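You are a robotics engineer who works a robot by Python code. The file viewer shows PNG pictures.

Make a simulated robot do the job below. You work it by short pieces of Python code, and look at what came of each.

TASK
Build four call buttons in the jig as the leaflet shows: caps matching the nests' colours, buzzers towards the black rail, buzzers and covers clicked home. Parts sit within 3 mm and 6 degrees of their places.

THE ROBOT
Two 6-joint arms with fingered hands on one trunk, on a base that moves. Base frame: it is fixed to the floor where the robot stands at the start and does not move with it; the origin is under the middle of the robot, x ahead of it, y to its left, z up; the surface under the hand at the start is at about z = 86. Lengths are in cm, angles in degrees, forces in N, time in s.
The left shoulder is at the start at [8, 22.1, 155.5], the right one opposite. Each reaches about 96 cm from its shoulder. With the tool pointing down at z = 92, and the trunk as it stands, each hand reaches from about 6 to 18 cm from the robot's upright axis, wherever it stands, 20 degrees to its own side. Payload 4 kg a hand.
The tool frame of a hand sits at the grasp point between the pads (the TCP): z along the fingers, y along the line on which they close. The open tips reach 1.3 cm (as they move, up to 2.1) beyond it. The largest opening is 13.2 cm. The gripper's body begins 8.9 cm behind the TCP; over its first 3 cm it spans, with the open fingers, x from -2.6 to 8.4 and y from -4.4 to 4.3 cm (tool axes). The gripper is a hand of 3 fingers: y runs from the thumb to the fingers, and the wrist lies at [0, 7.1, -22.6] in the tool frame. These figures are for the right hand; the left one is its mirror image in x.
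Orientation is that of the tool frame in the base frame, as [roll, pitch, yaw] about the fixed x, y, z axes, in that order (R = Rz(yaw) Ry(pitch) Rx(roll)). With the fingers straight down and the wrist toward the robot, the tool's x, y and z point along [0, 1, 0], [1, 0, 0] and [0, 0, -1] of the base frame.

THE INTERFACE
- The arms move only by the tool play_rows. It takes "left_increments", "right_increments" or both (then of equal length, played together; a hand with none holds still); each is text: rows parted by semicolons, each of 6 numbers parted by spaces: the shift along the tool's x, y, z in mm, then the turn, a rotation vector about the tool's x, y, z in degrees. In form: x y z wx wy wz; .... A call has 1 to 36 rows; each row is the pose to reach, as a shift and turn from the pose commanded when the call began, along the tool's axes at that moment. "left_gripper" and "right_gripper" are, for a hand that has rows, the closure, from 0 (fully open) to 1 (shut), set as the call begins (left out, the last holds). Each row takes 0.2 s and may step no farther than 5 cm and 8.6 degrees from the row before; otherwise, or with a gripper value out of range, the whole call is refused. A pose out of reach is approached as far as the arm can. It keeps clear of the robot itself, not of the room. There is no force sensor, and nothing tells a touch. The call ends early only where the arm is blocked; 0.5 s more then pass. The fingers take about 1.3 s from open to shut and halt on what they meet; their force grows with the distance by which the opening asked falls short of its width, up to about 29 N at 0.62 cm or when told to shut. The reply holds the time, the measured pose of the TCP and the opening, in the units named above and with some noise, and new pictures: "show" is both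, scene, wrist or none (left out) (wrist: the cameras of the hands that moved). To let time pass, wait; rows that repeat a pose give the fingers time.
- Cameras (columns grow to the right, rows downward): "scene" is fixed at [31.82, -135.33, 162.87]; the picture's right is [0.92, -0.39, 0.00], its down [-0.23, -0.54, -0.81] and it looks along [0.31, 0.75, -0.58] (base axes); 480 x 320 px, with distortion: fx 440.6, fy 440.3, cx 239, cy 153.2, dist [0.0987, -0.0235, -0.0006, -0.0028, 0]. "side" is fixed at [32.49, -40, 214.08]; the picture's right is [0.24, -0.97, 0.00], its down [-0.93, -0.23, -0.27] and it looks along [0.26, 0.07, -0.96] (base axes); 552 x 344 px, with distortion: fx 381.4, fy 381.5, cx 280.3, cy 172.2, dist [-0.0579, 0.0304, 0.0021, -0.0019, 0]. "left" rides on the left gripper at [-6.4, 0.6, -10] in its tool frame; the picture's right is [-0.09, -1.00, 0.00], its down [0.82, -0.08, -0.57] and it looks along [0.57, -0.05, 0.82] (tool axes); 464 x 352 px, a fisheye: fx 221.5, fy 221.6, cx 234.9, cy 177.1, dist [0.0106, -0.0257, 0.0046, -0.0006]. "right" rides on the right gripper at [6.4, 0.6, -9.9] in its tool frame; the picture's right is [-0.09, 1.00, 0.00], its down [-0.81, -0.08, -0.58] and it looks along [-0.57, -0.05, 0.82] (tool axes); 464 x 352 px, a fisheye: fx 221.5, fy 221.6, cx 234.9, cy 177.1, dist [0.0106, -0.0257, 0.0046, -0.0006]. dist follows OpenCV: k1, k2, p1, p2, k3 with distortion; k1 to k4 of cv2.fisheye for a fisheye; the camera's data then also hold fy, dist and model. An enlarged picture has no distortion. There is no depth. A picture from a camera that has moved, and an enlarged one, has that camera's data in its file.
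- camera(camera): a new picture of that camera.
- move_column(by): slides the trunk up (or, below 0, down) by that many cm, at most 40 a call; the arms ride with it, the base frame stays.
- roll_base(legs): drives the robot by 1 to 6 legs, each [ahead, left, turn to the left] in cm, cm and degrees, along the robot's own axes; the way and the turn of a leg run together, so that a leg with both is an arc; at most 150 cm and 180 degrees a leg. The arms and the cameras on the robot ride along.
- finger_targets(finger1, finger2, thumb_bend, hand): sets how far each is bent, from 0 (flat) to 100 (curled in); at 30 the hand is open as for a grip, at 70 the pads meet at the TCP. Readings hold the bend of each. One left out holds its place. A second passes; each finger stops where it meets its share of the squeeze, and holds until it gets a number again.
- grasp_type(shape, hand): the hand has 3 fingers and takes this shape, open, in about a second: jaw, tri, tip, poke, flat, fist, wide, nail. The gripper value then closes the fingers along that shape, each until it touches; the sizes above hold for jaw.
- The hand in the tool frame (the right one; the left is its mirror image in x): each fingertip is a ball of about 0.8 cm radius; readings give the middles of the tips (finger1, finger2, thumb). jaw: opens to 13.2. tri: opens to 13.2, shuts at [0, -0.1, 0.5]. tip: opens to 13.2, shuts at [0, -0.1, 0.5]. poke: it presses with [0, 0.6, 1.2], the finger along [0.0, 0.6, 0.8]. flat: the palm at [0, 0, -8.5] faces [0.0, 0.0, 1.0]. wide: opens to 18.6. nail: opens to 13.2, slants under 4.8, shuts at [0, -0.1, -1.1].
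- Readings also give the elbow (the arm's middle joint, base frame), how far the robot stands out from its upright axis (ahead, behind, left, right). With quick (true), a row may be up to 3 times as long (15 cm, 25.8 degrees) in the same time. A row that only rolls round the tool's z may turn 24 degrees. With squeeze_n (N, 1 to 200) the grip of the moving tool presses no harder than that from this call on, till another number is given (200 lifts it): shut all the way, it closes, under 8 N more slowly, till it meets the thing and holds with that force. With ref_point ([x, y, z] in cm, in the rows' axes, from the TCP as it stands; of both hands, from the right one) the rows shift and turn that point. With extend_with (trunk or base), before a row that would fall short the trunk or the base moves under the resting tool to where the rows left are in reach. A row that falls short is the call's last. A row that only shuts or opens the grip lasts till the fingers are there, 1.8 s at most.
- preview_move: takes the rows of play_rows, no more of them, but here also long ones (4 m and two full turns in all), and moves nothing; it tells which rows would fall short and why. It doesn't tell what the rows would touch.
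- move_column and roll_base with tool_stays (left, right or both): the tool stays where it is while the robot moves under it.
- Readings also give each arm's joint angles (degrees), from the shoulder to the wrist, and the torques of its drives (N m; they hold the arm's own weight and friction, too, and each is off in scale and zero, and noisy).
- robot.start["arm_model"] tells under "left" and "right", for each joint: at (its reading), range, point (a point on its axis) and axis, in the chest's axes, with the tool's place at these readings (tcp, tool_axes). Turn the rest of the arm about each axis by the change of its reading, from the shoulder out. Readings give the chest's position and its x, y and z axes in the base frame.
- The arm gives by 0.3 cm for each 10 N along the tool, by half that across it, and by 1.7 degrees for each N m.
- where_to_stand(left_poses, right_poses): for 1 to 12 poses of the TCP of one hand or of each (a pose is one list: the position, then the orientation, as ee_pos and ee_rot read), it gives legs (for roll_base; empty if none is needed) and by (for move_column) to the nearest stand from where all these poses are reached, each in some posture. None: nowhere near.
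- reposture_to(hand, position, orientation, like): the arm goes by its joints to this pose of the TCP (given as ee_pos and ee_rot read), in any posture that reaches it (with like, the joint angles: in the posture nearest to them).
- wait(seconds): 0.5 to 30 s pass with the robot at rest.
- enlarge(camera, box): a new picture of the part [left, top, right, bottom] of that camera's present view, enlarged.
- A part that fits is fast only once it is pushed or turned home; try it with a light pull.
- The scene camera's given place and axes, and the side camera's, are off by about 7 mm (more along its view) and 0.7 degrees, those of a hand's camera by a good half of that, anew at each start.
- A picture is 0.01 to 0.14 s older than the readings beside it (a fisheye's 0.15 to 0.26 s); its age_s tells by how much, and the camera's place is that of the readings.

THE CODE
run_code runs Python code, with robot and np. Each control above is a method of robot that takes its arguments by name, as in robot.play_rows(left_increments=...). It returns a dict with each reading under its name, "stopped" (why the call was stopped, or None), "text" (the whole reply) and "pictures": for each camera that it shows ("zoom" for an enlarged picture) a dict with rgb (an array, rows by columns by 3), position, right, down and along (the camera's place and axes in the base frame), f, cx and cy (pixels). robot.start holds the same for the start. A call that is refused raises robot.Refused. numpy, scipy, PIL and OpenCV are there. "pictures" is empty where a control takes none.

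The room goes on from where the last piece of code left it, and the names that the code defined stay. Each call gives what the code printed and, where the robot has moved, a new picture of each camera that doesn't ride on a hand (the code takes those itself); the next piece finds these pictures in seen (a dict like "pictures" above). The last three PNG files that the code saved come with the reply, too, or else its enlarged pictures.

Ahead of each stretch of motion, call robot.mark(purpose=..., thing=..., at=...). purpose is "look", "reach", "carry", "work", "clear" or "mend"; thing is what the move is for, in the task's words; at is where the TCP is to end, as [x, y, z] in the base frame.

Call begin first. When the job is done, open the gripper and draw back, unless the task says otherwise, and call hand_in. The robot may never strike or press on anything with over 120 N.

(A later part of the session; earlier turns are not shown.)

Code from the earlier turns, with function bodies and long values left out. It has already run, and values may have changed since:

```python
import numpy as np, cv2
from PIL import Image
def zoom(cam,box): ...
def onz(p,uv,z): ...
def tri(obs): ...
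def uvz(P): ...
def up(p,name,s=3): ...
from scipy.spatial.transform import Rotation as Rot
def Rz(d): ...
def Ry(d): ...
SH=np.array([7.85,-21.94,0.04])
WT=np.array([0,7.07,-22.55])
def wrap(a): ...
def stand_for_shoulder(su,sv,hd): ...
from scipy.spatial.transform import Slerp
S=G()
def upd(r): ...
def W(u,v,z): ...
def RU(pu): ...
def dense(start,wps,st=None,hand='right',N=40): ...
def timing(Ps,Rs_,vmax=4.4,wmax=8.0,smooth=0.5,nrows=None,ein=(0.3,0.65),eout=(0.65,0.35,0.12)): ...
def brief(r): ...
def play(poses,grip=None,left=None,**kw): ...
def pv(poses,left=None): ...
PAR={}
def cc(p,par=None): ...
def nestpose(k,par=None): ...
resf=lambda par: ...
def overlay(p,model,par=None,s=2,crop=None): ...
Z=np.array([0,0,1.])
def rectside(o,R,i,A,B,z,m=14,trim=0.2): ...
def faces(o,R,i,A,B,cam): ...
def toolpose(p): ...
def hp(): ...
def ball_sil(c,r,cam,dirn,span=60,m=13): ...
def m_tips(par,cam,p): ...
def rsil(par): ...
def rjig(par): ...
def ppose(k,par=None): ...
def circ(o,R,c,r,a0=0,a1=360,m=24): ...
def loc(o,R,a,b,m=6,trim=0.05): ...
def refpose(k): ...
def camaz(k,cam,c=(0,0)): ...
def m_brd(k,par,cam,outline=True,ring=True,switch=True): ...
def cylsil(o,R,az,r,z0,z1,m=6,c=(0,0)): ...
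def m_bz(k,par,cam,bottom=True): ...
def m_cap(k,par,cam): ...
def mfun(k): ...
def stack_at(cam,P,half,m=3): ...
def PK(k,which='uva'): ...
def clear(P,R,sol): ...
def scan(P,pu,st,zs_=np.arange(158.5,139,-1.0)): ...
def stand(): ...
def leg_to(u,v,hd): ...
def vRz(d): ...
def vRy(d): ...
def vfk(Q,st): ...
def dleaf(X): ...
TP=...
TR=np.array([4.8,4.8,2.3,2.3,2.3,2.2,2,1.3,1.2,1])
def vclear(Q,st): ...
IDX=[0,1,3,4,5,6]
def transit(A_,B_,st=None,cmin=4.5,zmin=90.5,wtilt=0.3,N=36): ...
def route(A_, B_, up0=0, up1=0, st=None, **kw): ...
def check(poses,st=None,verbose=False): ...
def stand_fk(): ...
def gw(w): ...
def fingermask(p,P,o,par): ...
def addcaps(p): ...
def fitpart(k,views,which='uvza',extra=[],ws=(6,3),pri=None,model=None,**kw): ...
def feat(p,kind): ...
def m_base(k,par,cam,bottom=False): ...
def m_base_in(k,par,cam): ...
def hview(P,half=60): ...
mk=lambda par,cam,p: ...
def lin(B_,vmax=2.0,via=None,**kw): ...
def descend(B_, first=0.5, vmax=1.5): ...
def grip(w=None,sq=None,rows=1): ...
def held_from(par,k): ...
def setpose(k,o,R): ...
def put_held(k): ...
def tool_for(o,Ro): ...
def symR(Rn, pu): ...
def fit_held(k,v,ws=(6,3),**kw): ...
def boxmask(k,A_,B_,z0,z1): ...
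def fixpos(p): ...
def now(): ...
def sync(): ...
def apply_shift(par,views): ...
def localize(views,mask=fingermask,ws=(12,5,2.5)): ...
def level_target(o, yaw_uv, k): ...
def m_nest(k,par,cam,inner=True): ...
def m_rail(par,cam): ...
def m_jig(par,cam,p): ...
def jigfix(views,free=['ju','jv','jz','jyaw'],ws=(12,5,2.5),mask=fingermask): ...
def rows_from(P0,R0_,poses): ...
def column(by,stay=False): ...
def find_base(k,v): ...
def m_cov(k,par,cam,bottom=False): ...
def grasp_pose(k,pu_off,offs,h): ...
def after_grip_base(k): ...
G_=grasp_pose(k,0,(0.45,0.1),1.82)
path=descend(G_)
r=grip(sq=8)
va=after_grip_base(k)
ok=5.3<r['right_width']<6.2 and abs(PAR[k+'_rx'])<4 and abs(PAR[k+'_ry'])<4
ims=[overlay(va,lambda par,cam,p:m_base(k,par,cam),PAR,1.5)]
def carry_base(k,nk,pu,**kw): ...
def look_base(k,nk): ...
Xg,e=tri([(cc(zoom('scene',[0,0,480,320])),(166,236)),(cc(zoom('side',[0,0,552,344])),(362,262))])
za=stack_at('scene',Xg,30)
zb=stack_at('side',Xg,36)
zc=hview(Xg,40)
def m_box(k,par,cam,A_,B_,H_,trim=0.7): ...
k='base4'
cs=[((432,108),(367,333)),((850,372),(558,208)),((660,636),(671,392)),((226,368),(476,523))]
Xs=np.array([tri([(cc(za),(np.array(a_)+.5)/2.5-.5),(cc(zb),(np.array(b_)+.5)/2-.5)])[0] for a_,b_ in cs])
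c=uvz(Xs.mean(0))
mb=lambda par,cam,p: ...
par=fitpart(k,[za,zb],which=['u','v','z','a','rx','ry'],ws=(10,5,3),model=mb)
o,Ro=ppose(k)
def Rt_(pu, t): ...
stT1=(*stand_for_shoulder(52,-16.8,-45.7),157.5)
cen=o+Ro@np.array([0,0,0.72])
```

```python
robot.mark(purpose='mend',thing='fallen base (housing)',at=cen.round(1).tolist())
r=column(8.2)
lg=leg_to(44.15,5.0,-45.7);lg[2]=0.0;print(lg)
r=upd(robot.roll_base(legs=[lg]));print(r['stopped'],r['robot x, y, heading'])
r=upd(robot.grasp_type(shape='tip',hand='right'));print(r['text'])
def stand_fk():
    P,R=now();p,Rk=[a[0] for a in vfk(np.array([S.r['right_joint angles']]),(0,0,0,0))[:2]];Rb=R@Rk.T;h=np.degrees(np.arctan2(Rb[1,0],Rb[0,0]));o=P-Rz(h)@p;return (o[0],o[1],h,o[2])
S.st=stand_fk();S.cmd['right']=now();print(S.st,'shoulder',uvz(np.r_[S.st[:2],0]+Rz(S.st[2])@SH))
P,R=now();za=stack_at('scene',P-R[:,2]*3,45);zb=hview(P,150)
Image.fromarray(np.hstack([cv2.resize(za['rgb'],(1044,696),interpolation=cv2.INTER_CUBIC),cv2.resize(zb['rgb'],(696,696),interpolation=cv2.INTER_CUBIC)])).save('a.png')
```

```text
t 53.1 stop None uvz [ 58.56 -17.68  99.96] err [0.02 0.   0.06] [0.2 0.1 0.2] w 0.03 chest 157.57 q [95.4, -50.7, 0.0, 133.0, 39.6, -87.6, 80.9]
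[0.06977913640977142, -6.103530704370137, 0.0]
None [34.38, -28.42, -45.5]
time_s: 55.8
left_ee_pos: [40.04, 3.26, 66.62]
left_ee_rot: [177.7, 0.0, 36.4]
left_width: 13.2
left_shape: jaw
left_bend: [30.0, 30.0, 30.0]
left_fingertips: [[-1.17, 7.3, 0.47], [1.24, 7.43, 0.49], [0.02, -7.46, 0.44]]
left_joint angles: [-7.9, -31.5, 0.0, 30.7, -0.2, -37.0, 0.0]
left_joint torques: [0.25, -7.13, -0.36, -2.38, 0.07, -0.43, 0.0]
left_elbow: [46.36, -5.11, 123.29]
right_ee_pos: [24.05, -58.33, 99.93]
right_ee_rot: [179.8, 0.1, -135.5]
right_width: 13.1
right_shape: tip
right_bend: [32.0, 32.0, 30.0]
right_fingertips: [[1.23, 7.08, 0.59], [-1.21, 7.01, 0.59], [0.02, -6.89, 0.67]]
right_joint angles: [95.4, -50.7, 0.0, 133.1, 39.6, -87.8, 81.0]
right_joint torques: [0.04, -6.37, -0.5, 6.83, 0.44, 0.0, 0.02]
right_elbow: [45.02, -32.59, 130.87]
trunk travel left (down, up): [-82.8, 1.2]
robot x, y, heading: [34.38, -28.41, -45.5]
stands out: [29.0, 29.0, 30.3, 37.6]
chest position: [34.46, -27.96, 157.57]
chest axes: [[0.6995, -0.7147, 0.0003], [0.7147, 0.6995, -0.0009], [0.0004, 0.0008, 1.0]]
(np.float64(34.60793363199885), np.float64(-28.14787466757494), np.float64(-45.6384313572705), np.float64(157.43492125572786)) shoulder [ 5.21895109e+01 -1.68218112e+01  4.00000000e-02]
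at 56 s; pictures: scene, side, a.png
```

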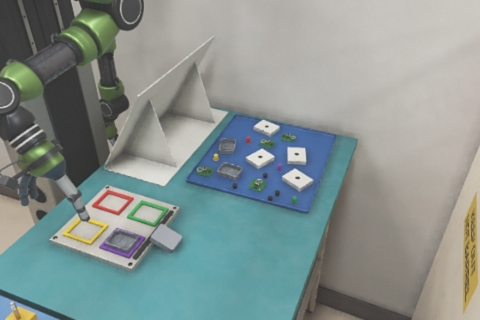

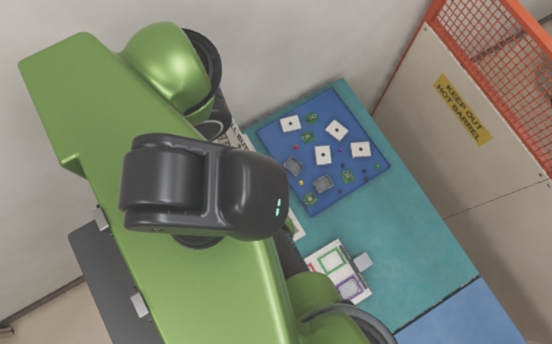

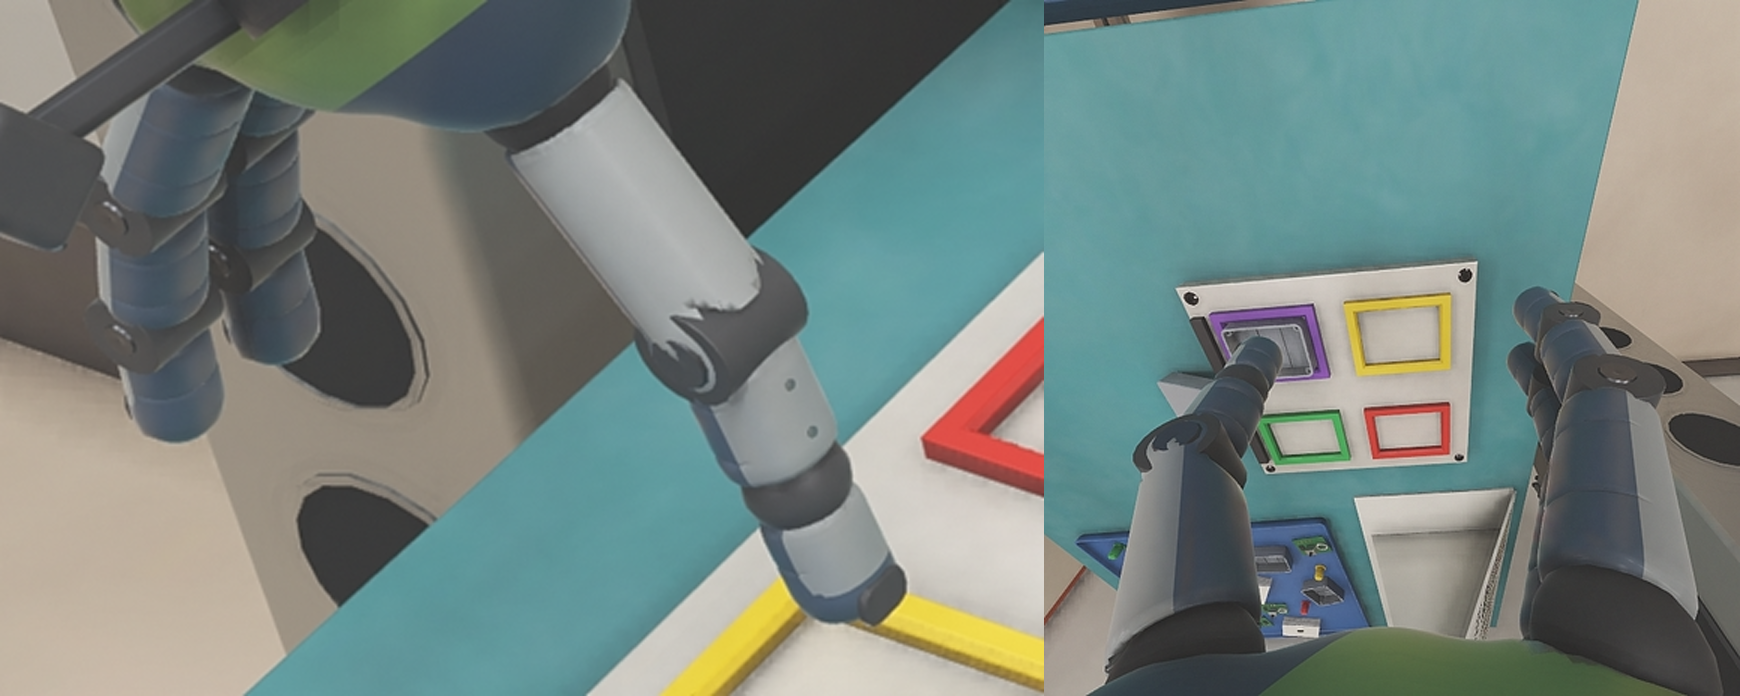

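```python
Rg=Rt_(90,-33);pre=(cen-Rg[:,2]*0.55+Z*4.5,Rg)
path=timing(*route(S.cmd['right'],pre,zmin=91));check(path);pv(path)
r=play(path,grip=gw(6.0));print(r['right_fingertips'],r['right_bend'])
P,R=now();za=stack_at('scene',P-R[:,2]*1,45);zb=hview(P+R[:,2]*2,100)
Image.fromarray(np.hstack([cv2.resize(za['rgb'],(1044,696),interpolation=cv2.INTER_CUBIC),cv2.resize(zb['rgb'],(696,696),interpolation=cv2.INTER_CUBIC)])).save('a.png')
```

```text
37 rows; leaflet 3.6 wall 33.1 self 2.4 jmargin 4.9 J4min 107 low 89.4 tilt 33 dq 5
every row is in reach
right fingertips at the last pose, as now bent (base frame): [[48.5, -58.8, 91.6], [49.8, -60.3, 92.9], [39.0, -69.2, 92.2]]
t 63.5 stop None uvz [ 76.6  -13.38  92.82] err [ 0.08 -0.07  0.14] [-0.1  0.1 -0.3] w 5.99 chest 157.55 q [-41.2, -31.0, 0.0, 107.4, -48.8, -88.3, -28.5]
t 64.1 stop None uvz [ 76.53 -13.38  92.71] err [-0.07 -0.06  0.1 ] [-0.1  0.1 -0.1] w 5.99 chest 157.54 q [-41.8, -31.0, 0.0, 107.2, -49.3, -87.8, -28.4]
[[1.19, 3.75, 0.45], [-1.2, 3.88, 0.49], [-0.01, -3.9, 0.38]] [52.0, 52.0, 52.0]
at 64 s; pictures: scene, side, a.png
```

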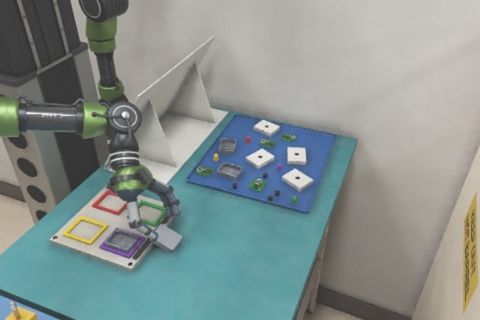

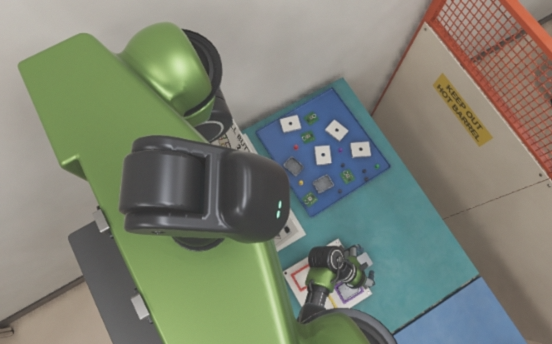

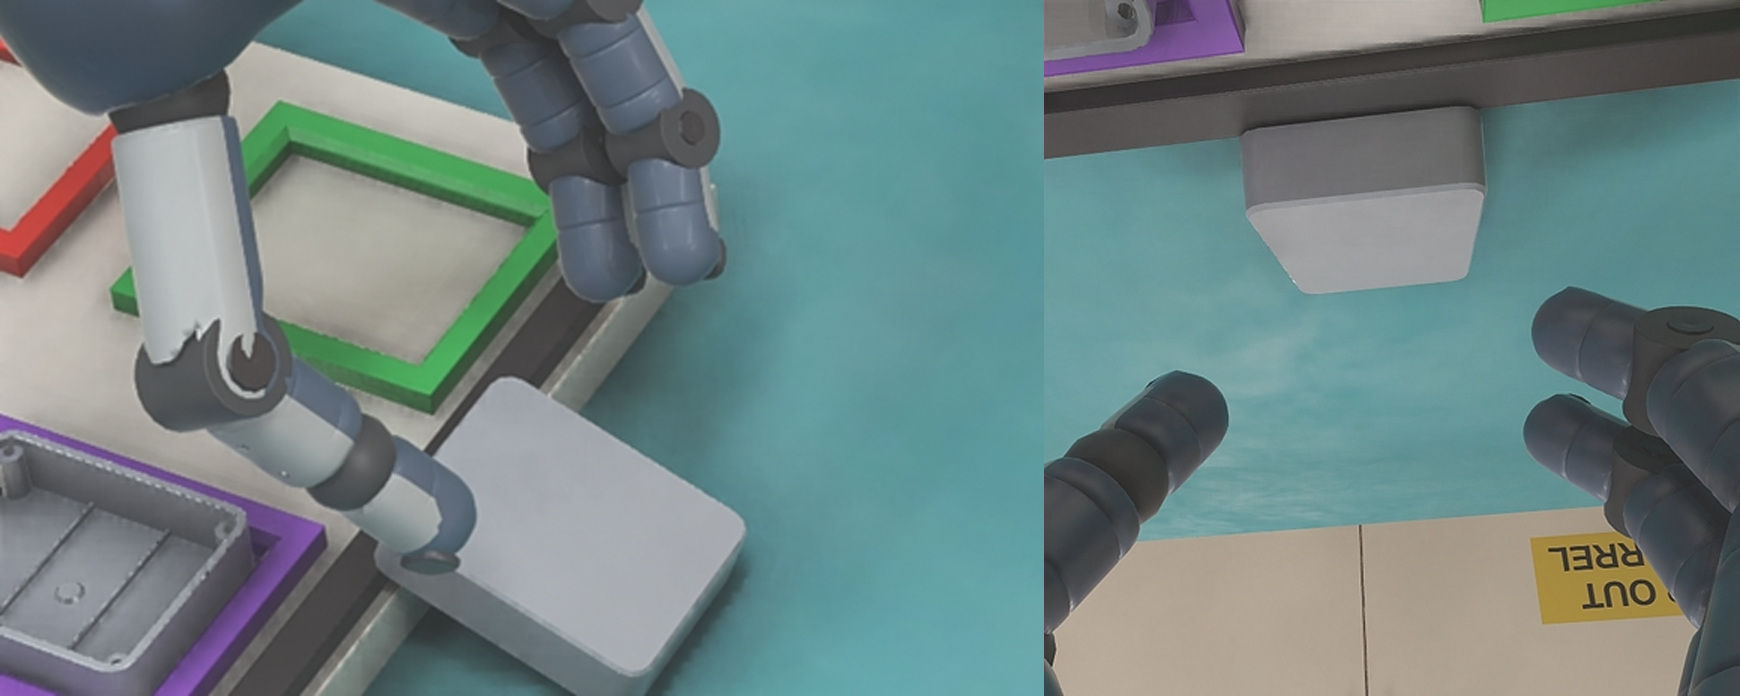

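```python
v=hview(cen,60);keep=dict(PAR)
par=fitpart(k,[v],which=['u','v','z'],ws=(12,5,3),model=mb)
d=ppose(k,par)[0]-ppose(k)[0];S.off=-d;sync();print('offset',uvz(d).round(2))
dl=np.degrees(np.arctan2(1.2,5.78));R2=Rz(dl);print(R2@np.array([1.2,5.78,0]))
Mp=np.array([0.6,-0.05,0.43])
Rg=Rt_(90,-34)@R2;G_=(cen+Ro[:,0]*0.3-Rg@Mp,Rg)
path=descend(G_,first=0.6);check(path)
print('cam corner',uvz(G_[0]+Rg@np.array([8.4,0.6,-8.9])).round(1))
r=play(path,squeeze_n=6)
P,R=now();v=hview(cen,80);za=stack_at('scene',cen,25)
par=fitpart(k,[v],which=['u','v','z'],ws=(8,4,3),model=mb);op,Rp=ppose(k,par)
print('tips in part',[(Rp.T@(P+R@np.array(t_)-op)).round(2).tolist() for t_ in r['right_fingertips']])
Image.fromarray(np.hstack([cv2.resize(za['rgb'],(1044,696),interpolation=cv2.INTER_CUBIC),overlay(v,mb,par,1.5)])).save('a.png')
```

```text
base4_u=77.240(+0.152) base4_v=-13.313(-0.036) base4_z=88.173(-0.146) [(37, 0.16)]
offset [ 0.15 -0.04 -0.15]
[8.97450507e-17 5.90325334e+00 0.00000000e+00]
5 rows; leaflet 3.8 wall 48.2 self 11.6 jmargin 27.6 J4min 99 low 85.2 tilt 34 dq 4
cam corner [ 65.1 -11.1  91.3]
t 65.5 stop None uvz [ 77.1  -13.41  88.29] err [ 0.17 -0.24 -0.16] [-0.  -0.2  0.2] w 5.99 chest 157.54 q [-38.0, -27.6, 0.0, 98.5, -44.2, -83.9, -17.9]
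base4_u=77.132(+0.044) base4_v=-13.308(-0.031) base4_z=88.329(+0.011) [(46, 0.4)]
tips in part [[0.07, 3.86, 0.48], [-1.3, 3.47, -1.44], [0.34, -3.87, 0.9]]
at 65 s; pictures: scene, side, a.png
```

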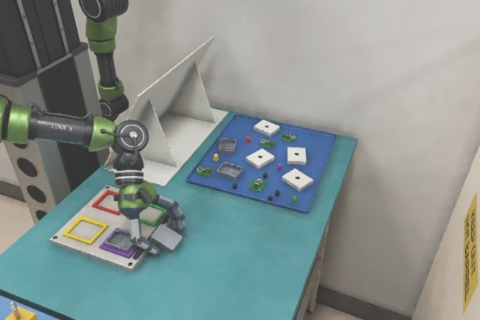

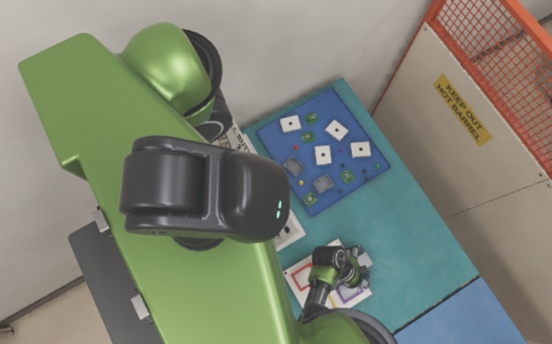

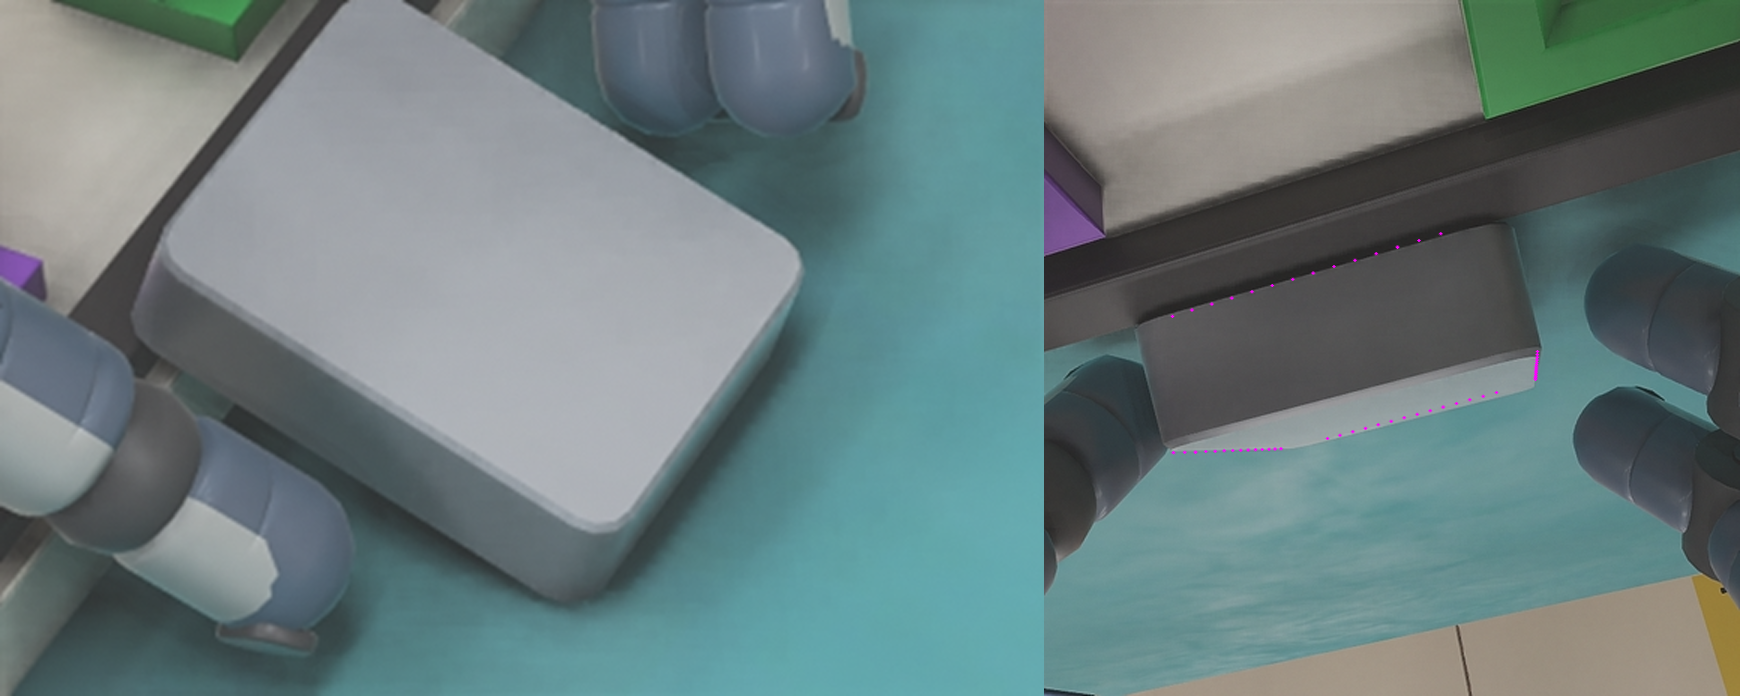

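```python
r=upd(robot.finger_targets(finger1=72,thumb_bend=72,hand='right'));brief(r);print(r['right_fingertips'],r['right_bend'])
P,R=now();v=hview(cen,80);za=stack_at('scene',cen,25)
par=fitpart(k,[za],which=['u','v','a'],ws=(8,4,3),model=mb);op,Rp=ppose(k,par)
print('tips in part',[(Rp.T@(P+R@np.array(t_)-op)).round(2).tolist() for t_ in r['right_fingertips']])
Image.fromarray(np.hstack([cv2.resize(za['rgb'],(1044,696),interpolation=cv2.INTER_CUBIC),overlay(v,mb,par,1.5)])).save('a.png')
```

```text
t 66.8 stop None uvz [ 77.09 -13.41  88.28] err [ 0.16 -0.24 -0.17] [-0.  -0.1  0.1] w 4.46 chest 157.55 q [-38.0, -27.6, 0.0, 98.5, -44.2, -83.9, -17.9]
[[1.15, 3.11, 0.69], [-1.2, 3.88, 0.49], [0.07, -2.74, 0.59]] [56.0, 52.0, 62.0]
base4_u=77.147(+0.059) base4_v=-13.471(-0.194) base4_a=6.131(+0.289) [(26, 0.14)]
tips in part [[-0.07, 3.39, 0.71], [-1.3, 3.62, -1.43], [0.12, -2.56, 0.88]]
at 67 s; pictures: scene, side, a.png
```

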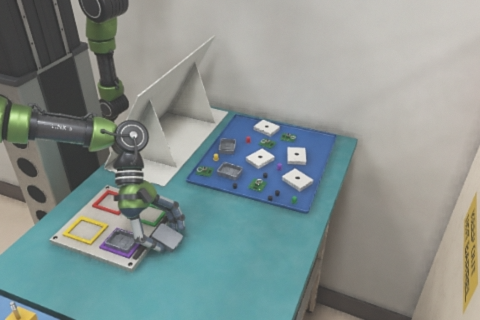

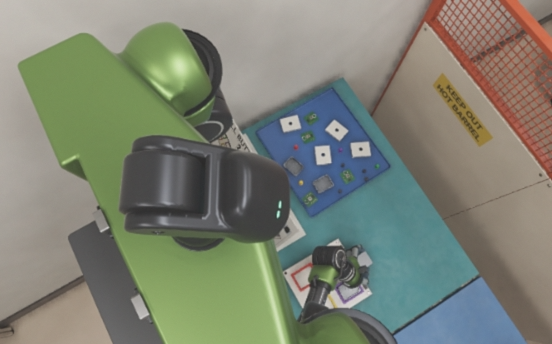

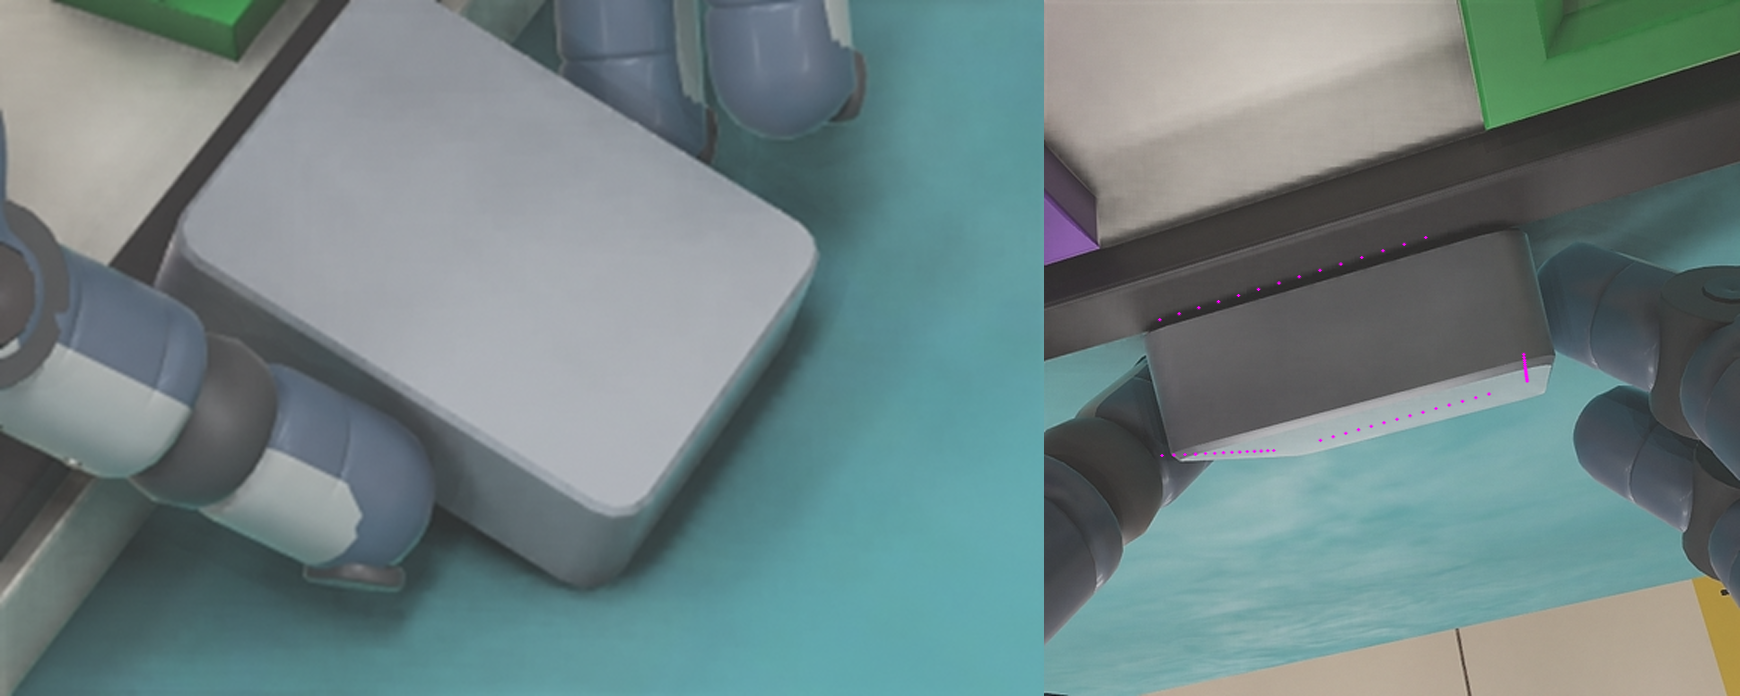

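```python
P,R=now();tips=np.array(r['right_fingertips']);Mp=(tips[0]+tips[2])/2;dl=np.degrees(np.arctan2(*(tips[0]-tips[2])[:2]));R2=Rz(dl)
op=P+R@Mp-Ro@np.array([0.05,0,0.78]);S.held=(R.T@(op-P),R.T@Ro)
CORN=np.array([[a*3,b*2.3,c] for a in(-1,1) for b in(-1,1) for c in(0,1.45)])
def lows(P,R):
    part=(P+R@S.held[0]+CORN@(R@S.held[1]).T)[:,2].min()
    hand=min(((P+TP@R.T)[:,2]-TR).min(),(P+R@WT)[2]-6);tp=((P+tips@R.T)[:,2]-0.95).min()
    return part,hand,tp
sync();Rp_=Rt_(-90,68)@R2;Mw=W(93,-10,90.6);B_=(Mw-Rp_@Mp,Rp_)
print('part axes',uvz((Rp_@S.held[1]).T).round(2),np.round(lows(*B_),1))
path=timing(*route(S.cmd['right'],B_,up0=4.5,up1=1.5,zmin=91,wtilt=0),ein=(0.2,0.45,0.75));Q=check(path);pv(path)
for (P_,R_),q in list(zip(path,Q))[::2]: print(uvz(P_).round(1),q[IDX].round(0),np.round(lows(P_,R_),1))
```

```text
part axes [[-0.55  0.01  0.84]
 [ 0.02 -1.    0.03]
 [ 0.83  0.04  0.55]] [87.6 87.6 87.4]
27 rows; leaflet 4.4 wall 48.4 self 2.5 jmargin 27.0 J4min 71 low 86.1 tilt 71 dq 9
every row is in reach
right fingertips at the last pose, as now bent (base frame): [[55.8, -75.7, 90.5], [54.8, -75.1, 88.2], [60.0, -71.4, 90.4]]
[ 76.9 -13.4  89.3] [-38. -29. 101. -44. -85. -19.] [86.7 87.7 87.5]
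[ 77.5 -13.   93.5] [-35. -31. 110. -41. -88. -22.] [90.8 91.7 91.5]
[ 79.1 -12.1  94.9] [-27. -30. 114. -30. -85. -21.] [91.9 92.3 92.4]
[ 80.6 -11.2  95.6] [-19. -30. 115. -19. -81. -18.] [92.3 92.3 92.6]
[ 82.2 -10.3  95.8] [-12. -29. 114.  -7. -77. -16.] [92.3 92.  92.5]
[83.7 -9.6 95.8] [ -6. -28. 112.   5. -73. -14.] [92.2 91.7 92.4]
[85.1 -9.  95.8] [ -2. -28. 109.  17. -68. -12.] [92.1 91.5 92.3]
[86.5 -8.6 95.7] [  2. -27. 105.  31. -63. -11.] [92.2 91.6 92.4]
[87.8 -8.4 95.5] [  4. -26. 100.  45. -59. -10.] [92.  91.9 92.6]
[89.  -8.4 95.2] [  5. -24.  95.  59. -55. -10.] [91.8 92.3 92.8]
[90.1 -8.7 94.7] [  5. -23.  89.  75. -51. -11.] [91.4 92.5 92.8]
[91.2 -9.1 93.7] [  3. -21.  83.  93. -47. -13.] [90.6 91.9 91.7]
[92.  -9.6 92. ] [  0. -19.  76. 109. -44. -16.] [89.2 89.5 89.3]
[92.2 -9.7 90.3] [ -0. -17.  71. 115. -44. -19.] [87.6 87.6 87.4]
at 67 s; pictures: scene, side
```

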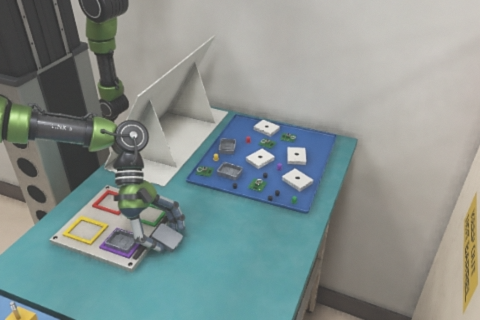

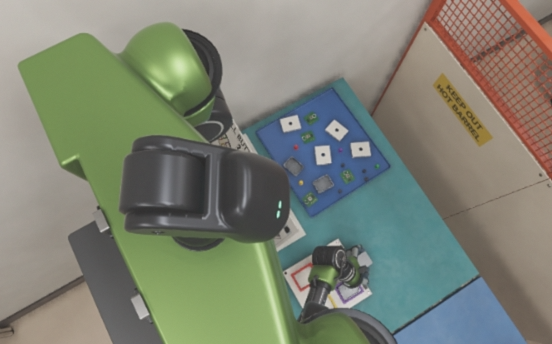

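```python
robot.mark(purpose='mend',thing='fallen base (housing), turned upright on the table',at=B_[0].round(1).tolist())
r=play(path);print(r['right_fingertips'])
put_held=lambda k:(lambda P,R:setpose(k,P+R@S.held[0],R@S.held[1]))(*now())
P,R=now();c_=P+R@Mp;za=stack_at('scene',c_,32);zs_=stack_at('side',c_,36);v=hview(c_,90)
mk=lambda par,cam,p:[(P+R@S.held[0]+CORN@(R@S.held[1]).T,0)]
Image.fromarray(np.hstack([overlay(za,mk,PAR,2.175),overlay(v,mk,PAR,1.5)])).save('a.png');print(np.round(lows(P,R),2))
```

```text
t 72.9 stop None uvz [92.31 -9.68 90.18] err [ 0.1  -0.07 -0.13] [-0.2  0.1  0.1] w 4.42 chest 157.54 q [-0.8, -16.3, 0.0, 70.5, 115.9, -43.6, -20.2]
[[1.15, 3.11, 0.69], [-1.2, 3.88, 0.49], [-0.02, -2.73, 0.59]]
[87.56 87.66 87.45]
at 73 s; pictures: scene, side, a.png
```

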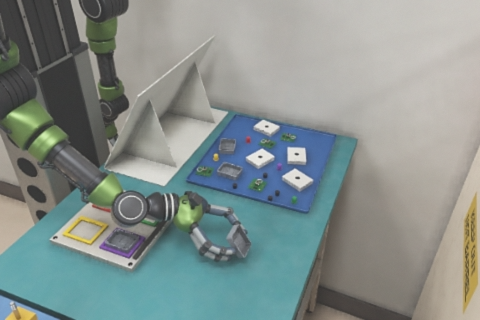

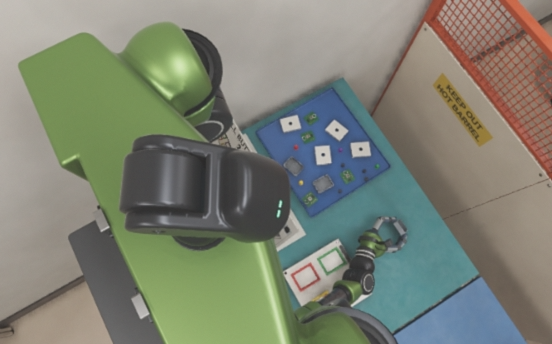

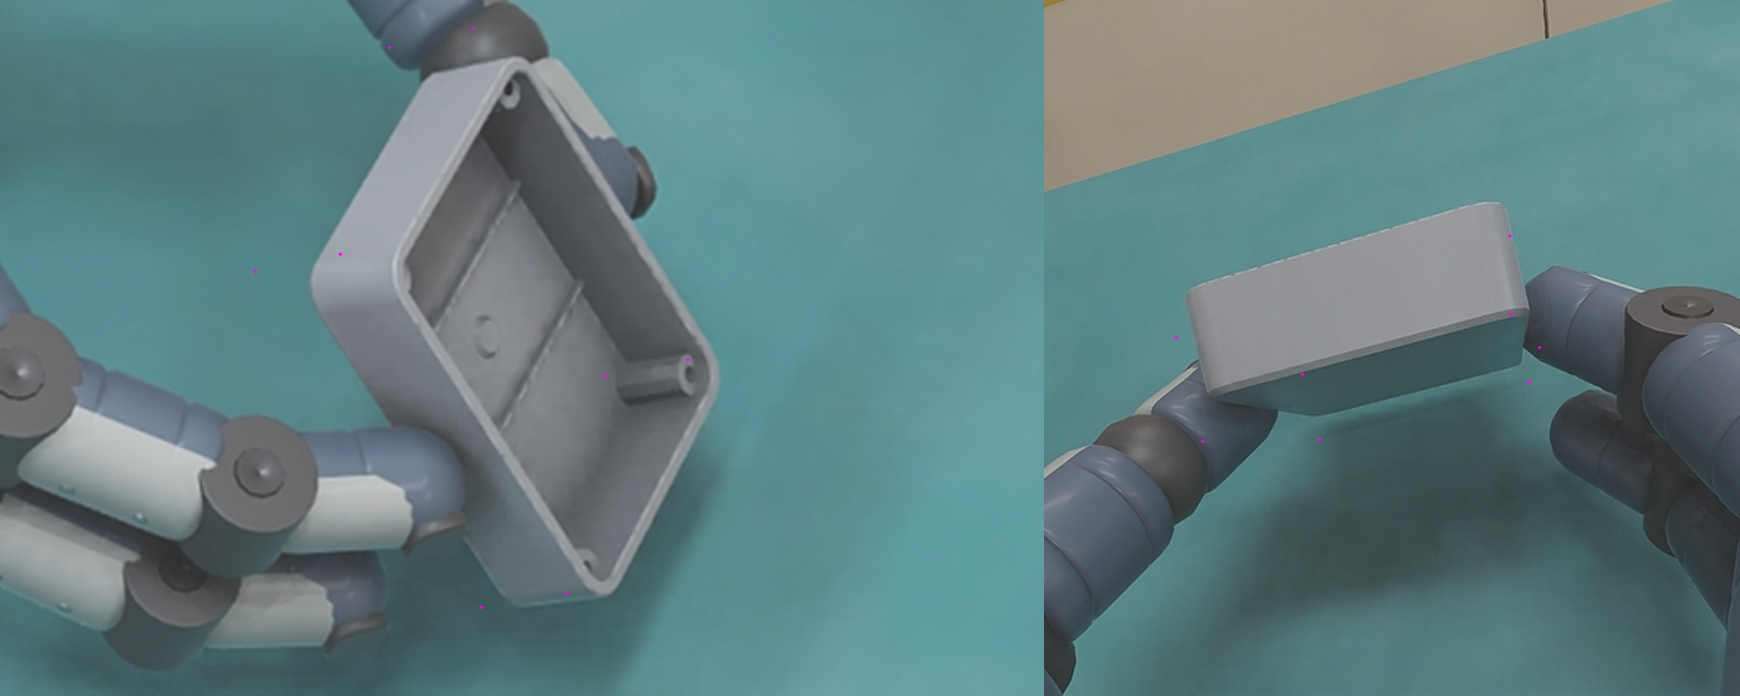

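```python
put_held(k);o_,R_=ppose(k);setpose(k,o_+R_[:,2]*0.55,R_)
par=fitpart(k,[za,v],which=['u','v','z','a','rx','ry'],ws=(12,6,3),model=mb);o_,R_=ppose(k,par)
print('normal',uvz(R_[:,2]).round(2),'lowest',(o_+CORN@R_.T)[:,2].round(2),[(R_.T@(P+R@np.array(t_)-o_)).round(2).tolist() for t_ in r['right_fingertips']])
if R_[2,2]>0.33:
    sync();path=lin((S.cmd['right'][0]-Z*1.35,S.cmd['right'][1]),vmax=1.0);r=play(path)
    r=upd(robot.finger_targets(finger1=49,thumb_bend=50,hand='right'));brief(r);print(r['right_fingertips'])
za=stack_at('scene',c_-Z*2,32);v=hview(c_-Z*3,110)
Image.fromarray(np.hstack([overlay(za,lambda *a:[],PAR,2.175),overlay(v,lambda *a:[],PAR,1.5)])).save('a.png')
```

```text
base4_u=92.978(+0.178) base4_v=-10.025(-0.068) base4_z=90.204(-0.239) base4_a=181.068(+4.917) base4_rx=0.432(-3.796) base4_ry=-58.845(-2.274) [(38, 0.19), (42, 0.12)]
normal [0.86 0.02 0.52] lowest [87.62 88.37 87.65 88.4  92.76 93.51 92.79 93.54] [[0.34, 2.89, 0.17], [-0.97, 3.19, -1.92], [0.32, -3.06, 0.16]]
t 74.2 stop None uvz [92.2  -9.56 88.75] err [ 0.09  0.04 -0.23] [-0.2  0.1  0.2] w 4.42 chest 157.54 q [-0.9, -14.6, 0.0, 66.1, 118.4, -44.8, -23.7]
t 75.5 stop None uvz [92.18 -9.56 88.74] err [ 0.08  0.05 -0.24] [-0.2  0.1  0.1] w 6.69 chest 157.54 q [-0.9, -14.6, 0.0, 66.1, 118.4, -44.8, -23.7]
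[[1.2, 4.08, 0.49], [-1.2, 3.88, 0.49], [0.0, -4.03, 0.57]]
at 76 s; pictures: scene, side, a.png
```

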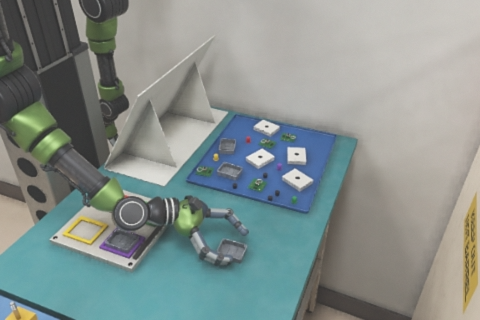

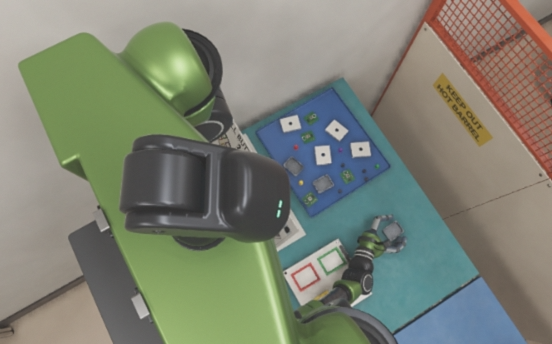

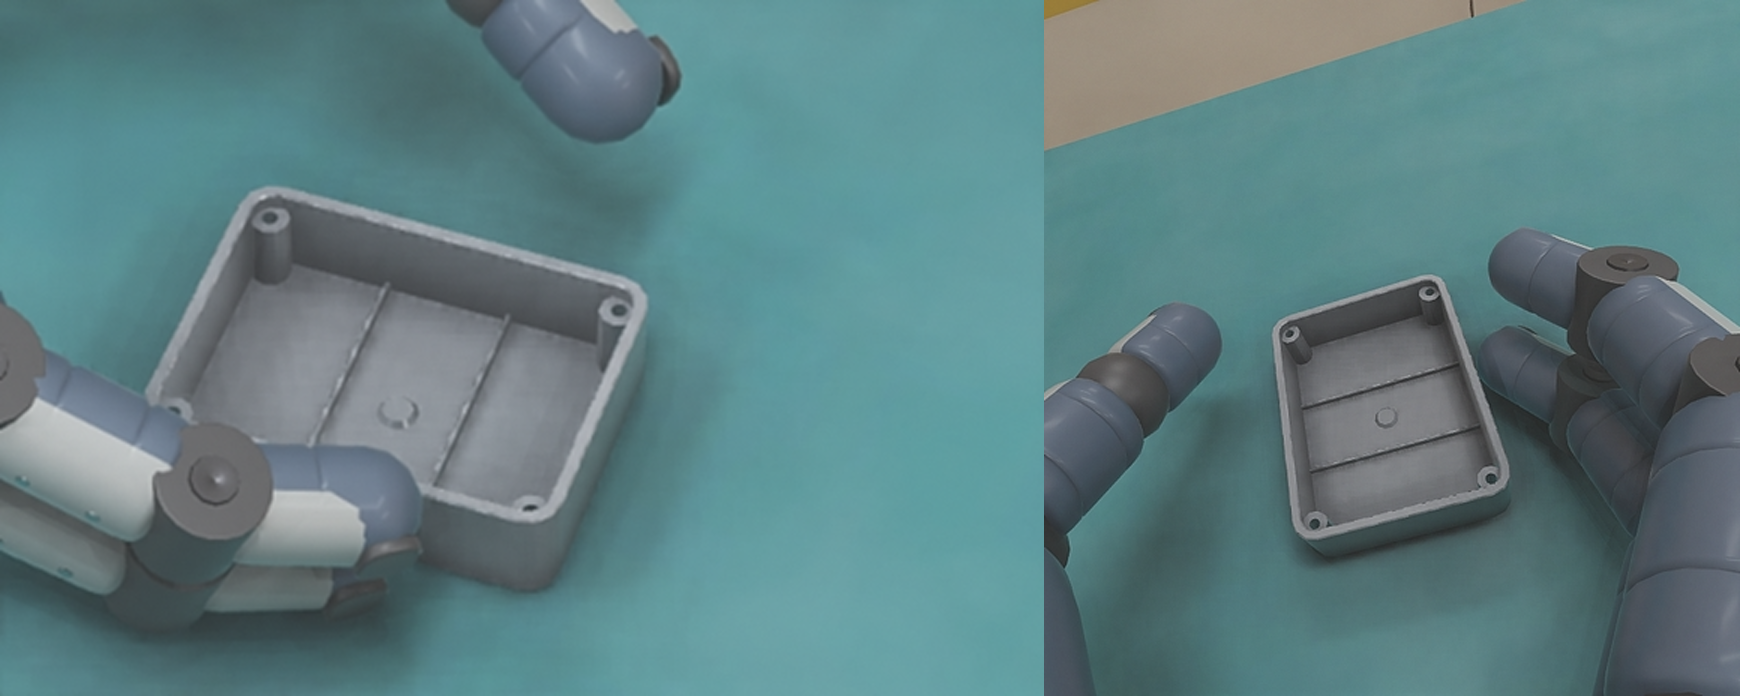

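```python
X=uvz(onz(cc(za),((398+.5)/2.175-.5,(412+.5)/2.175-.5),86.15)[0]);print(X)
PAR.update({k+'_u':X[0],k+'_v':X[1],k+'_z':85.95,k+'_a':5.0,k+'_rx':0.,k+'_ry':0.})
zs_=stack_at('side',ppose(k)[0],36)
find_base(k,[v]);o,_=ppose(k)
Rg=RU(PAR[k+'_a']-90);pre=(o+Z*4.3,Rg);sync()
P0_,R0__=S.cmd['right'];mid=(o+Z*4.6,Rot.from_matrix(R0__).as_matrix())
sl=Slerp([0,1],Rot.from_matrix([R0__,Rg]))
path=timing(*dense(S.cmd['right'],[(P0_*0.7+pre[0]*0.3+Z*1.3,sl(0.25).as_matrix()),(pre[0]+Z*0.5,sl(0.75).as_matrix()),pre]));check(path,verbose=False);pv(path)
tp=np.array([[1.2,3.9,.5],[-1.2,3.9,.5],[0,-3.9,.4]]);Rp=ppose(k)[1]
for P_,R_ in path[:6]: print(((P_+tp@R_.T-o)@Rp).round(1).tolist())
Image.fromarray(overlay(v,lambda par,cam,p:m_base(k,par,cam),PAR,1.5)).save('a.png')
```

```text
[ 91.81656385 -10.02502905  86.15      ]
base4_u=91.546(-0.271) base4_v=-9.829(+0.196) base4_a=3.994(-1.006) [(40, 0.39)]
base4_u=91.502(-0.044) base4_v=-9.856(-0.026) base4_z=86.080(+0.130) base4_a=4.207(+0.214) [(97, 0.18)]
12 rows; leaflet 15.7 wall 52.1 self 5.4 jmargin 26.9 J4min 70 low 85.3 tilt 66 dq 21
every row is in reach
right fingertips at the last pose, as now bent (base frame): [[55.1, -76.5, 89.8], [53.5, -74.7, 89.8], [59.6, -69.7, 89.8]]
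[[0.9, -3.8, 3.3], [-0.0, -3.3, 1.1], [1.4, 4.1, 3.5]]
[[0.9, -3.8, 3.8], [-0.2, -3.4, 1.7], [1.4, 4.1, 3.9]]
[[1.0, -3.8, 4.4], [-0.4, -3.4, 2.5], [1.2, 4.0, 4.5]]
[[1.0, -3.9, 4.7], [-0.6, -3.5, 3.0], [1.1, 4.0, 4.7]]
[[1.1, -3.9, 4.7], [-0.8, -3.6, 3.2], [0.9, 4.0, 4.6]]
[[1.1, -3.9, 4.7], [-1.0, -3.7, 3.4], [0.7, 4.0, 4.6]]
at 76 s; pictures: scene, side, a.png
```

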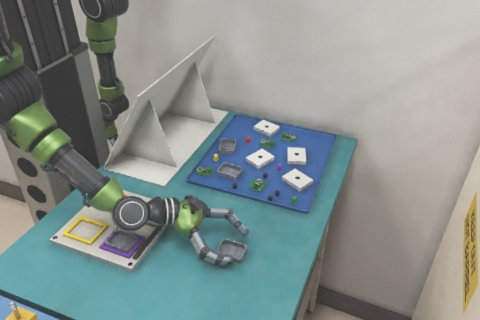

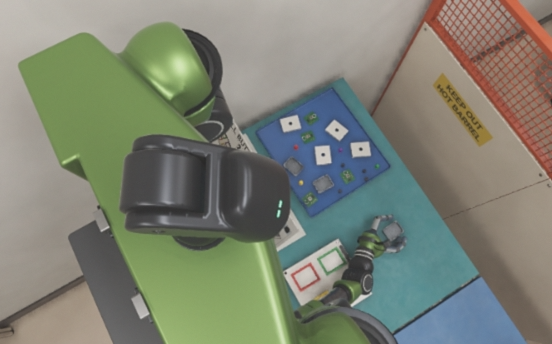

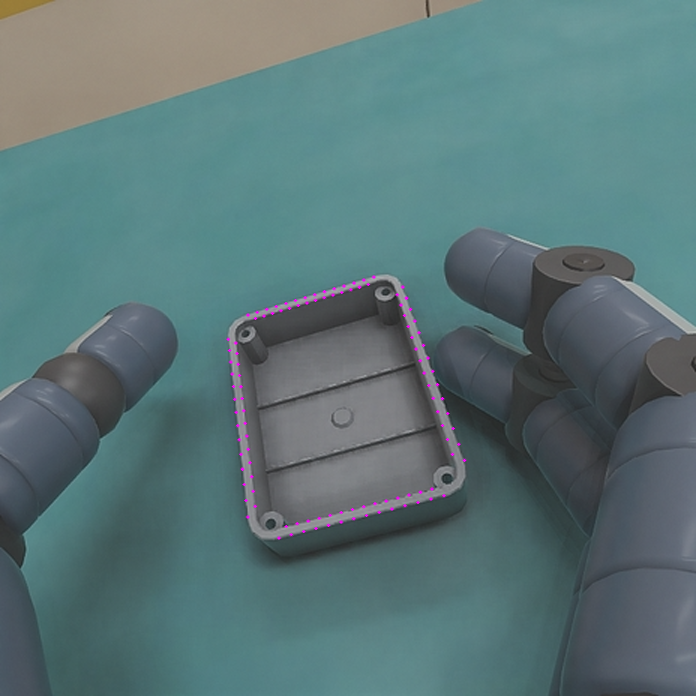

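```python
r=play(path,grip=gw(6.0));print(r['right_fingertips']);S.off=np.zeros(3)
v=hview(o+Z*1.4,90);find_base(k,[v]);P,R=now();print('in tool',(R.T@(ppose(k)[0]-P)).round(2))
sync();G_=grasp_pose(k,90,(0,-0.03),1.55);path=descend(G_);check(path)
r=play(path);r=grip(sq=10);va=after_grip_base(k)
za=stack_at('scene',o+Z,22)
Image.fromarray(np.hstack([overlay(za,lambda *a:[],PAR,2.175),overlay(va,lambda par,cam,p:m_base(k,par,cam),PAR,1.5)])).save('a.png')
```

```text
t 79.0 stop None uvz [91.85 -9.98 90.31] err [ 0.16 -0.34 -0.07] [-0.2 -0.2 -0.1] w 6.01 chest 157.58 q [0.2, 3.9, 0.0, 79.9, 40.0, -87.7, 82.7]
[[1.17, 3.82, 0.48], [-1.2, 3.88, 0.49], [0.03, -3.87, 0.37]]
base4_u=91.783(+0.281) base4_v=-9.783(+0.073) base4_a=3.695(-0.512) [(54, 0.29)]
base4_u=91.769(-0.014) base4_v=-9.784(-0.001) base4_z=86.042(-0.038) base4_a=3.752(+0.057) [(103, 0.15)]
in tool [-0.08 -0.2   4.27]
4 rows; leaflet 15.6 wall 52.3 self 15.6 jmargin 27.9 J4min 74 low 85.2 tilt 0 dq 2
t 80.2 stop None uvz [91.67 -9.91 87.42] err [-0.14  0.   -0.17] [-0.1 -0.3  0.2] w 6.01 chest 157.58 q [0.0, 4.9, 0.0, 73.8, 40.3, -83.7, 79.6]
t 81.6 stop None uvz [91.64 -9.93 87.39] err [-0.17  0.01 -0.2 ] [-0.2 -0.2  0.2] w 4.2 chest 157.58 q [0.0, 4.9, 0.0, 73.8, 40.2, -83.7, 79.5]
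tips [[1.2, 2.9, 0.52], [-1.23, 2.92, 0.51], [-0.01, -2.92, 0.42]]
base4_u=91.714(-0.055) base4_v=-9.920(-0.136) base4_z=85.916(-0.126) base4_a=3.603(-0.149) base4_rx=0.253(+0.253) base4_ry=0.066(+0.066) [(76, 0.12)]
held [ 0.07 -0.    1.47]
at 82 s; pictures: scene, side, a.png
```

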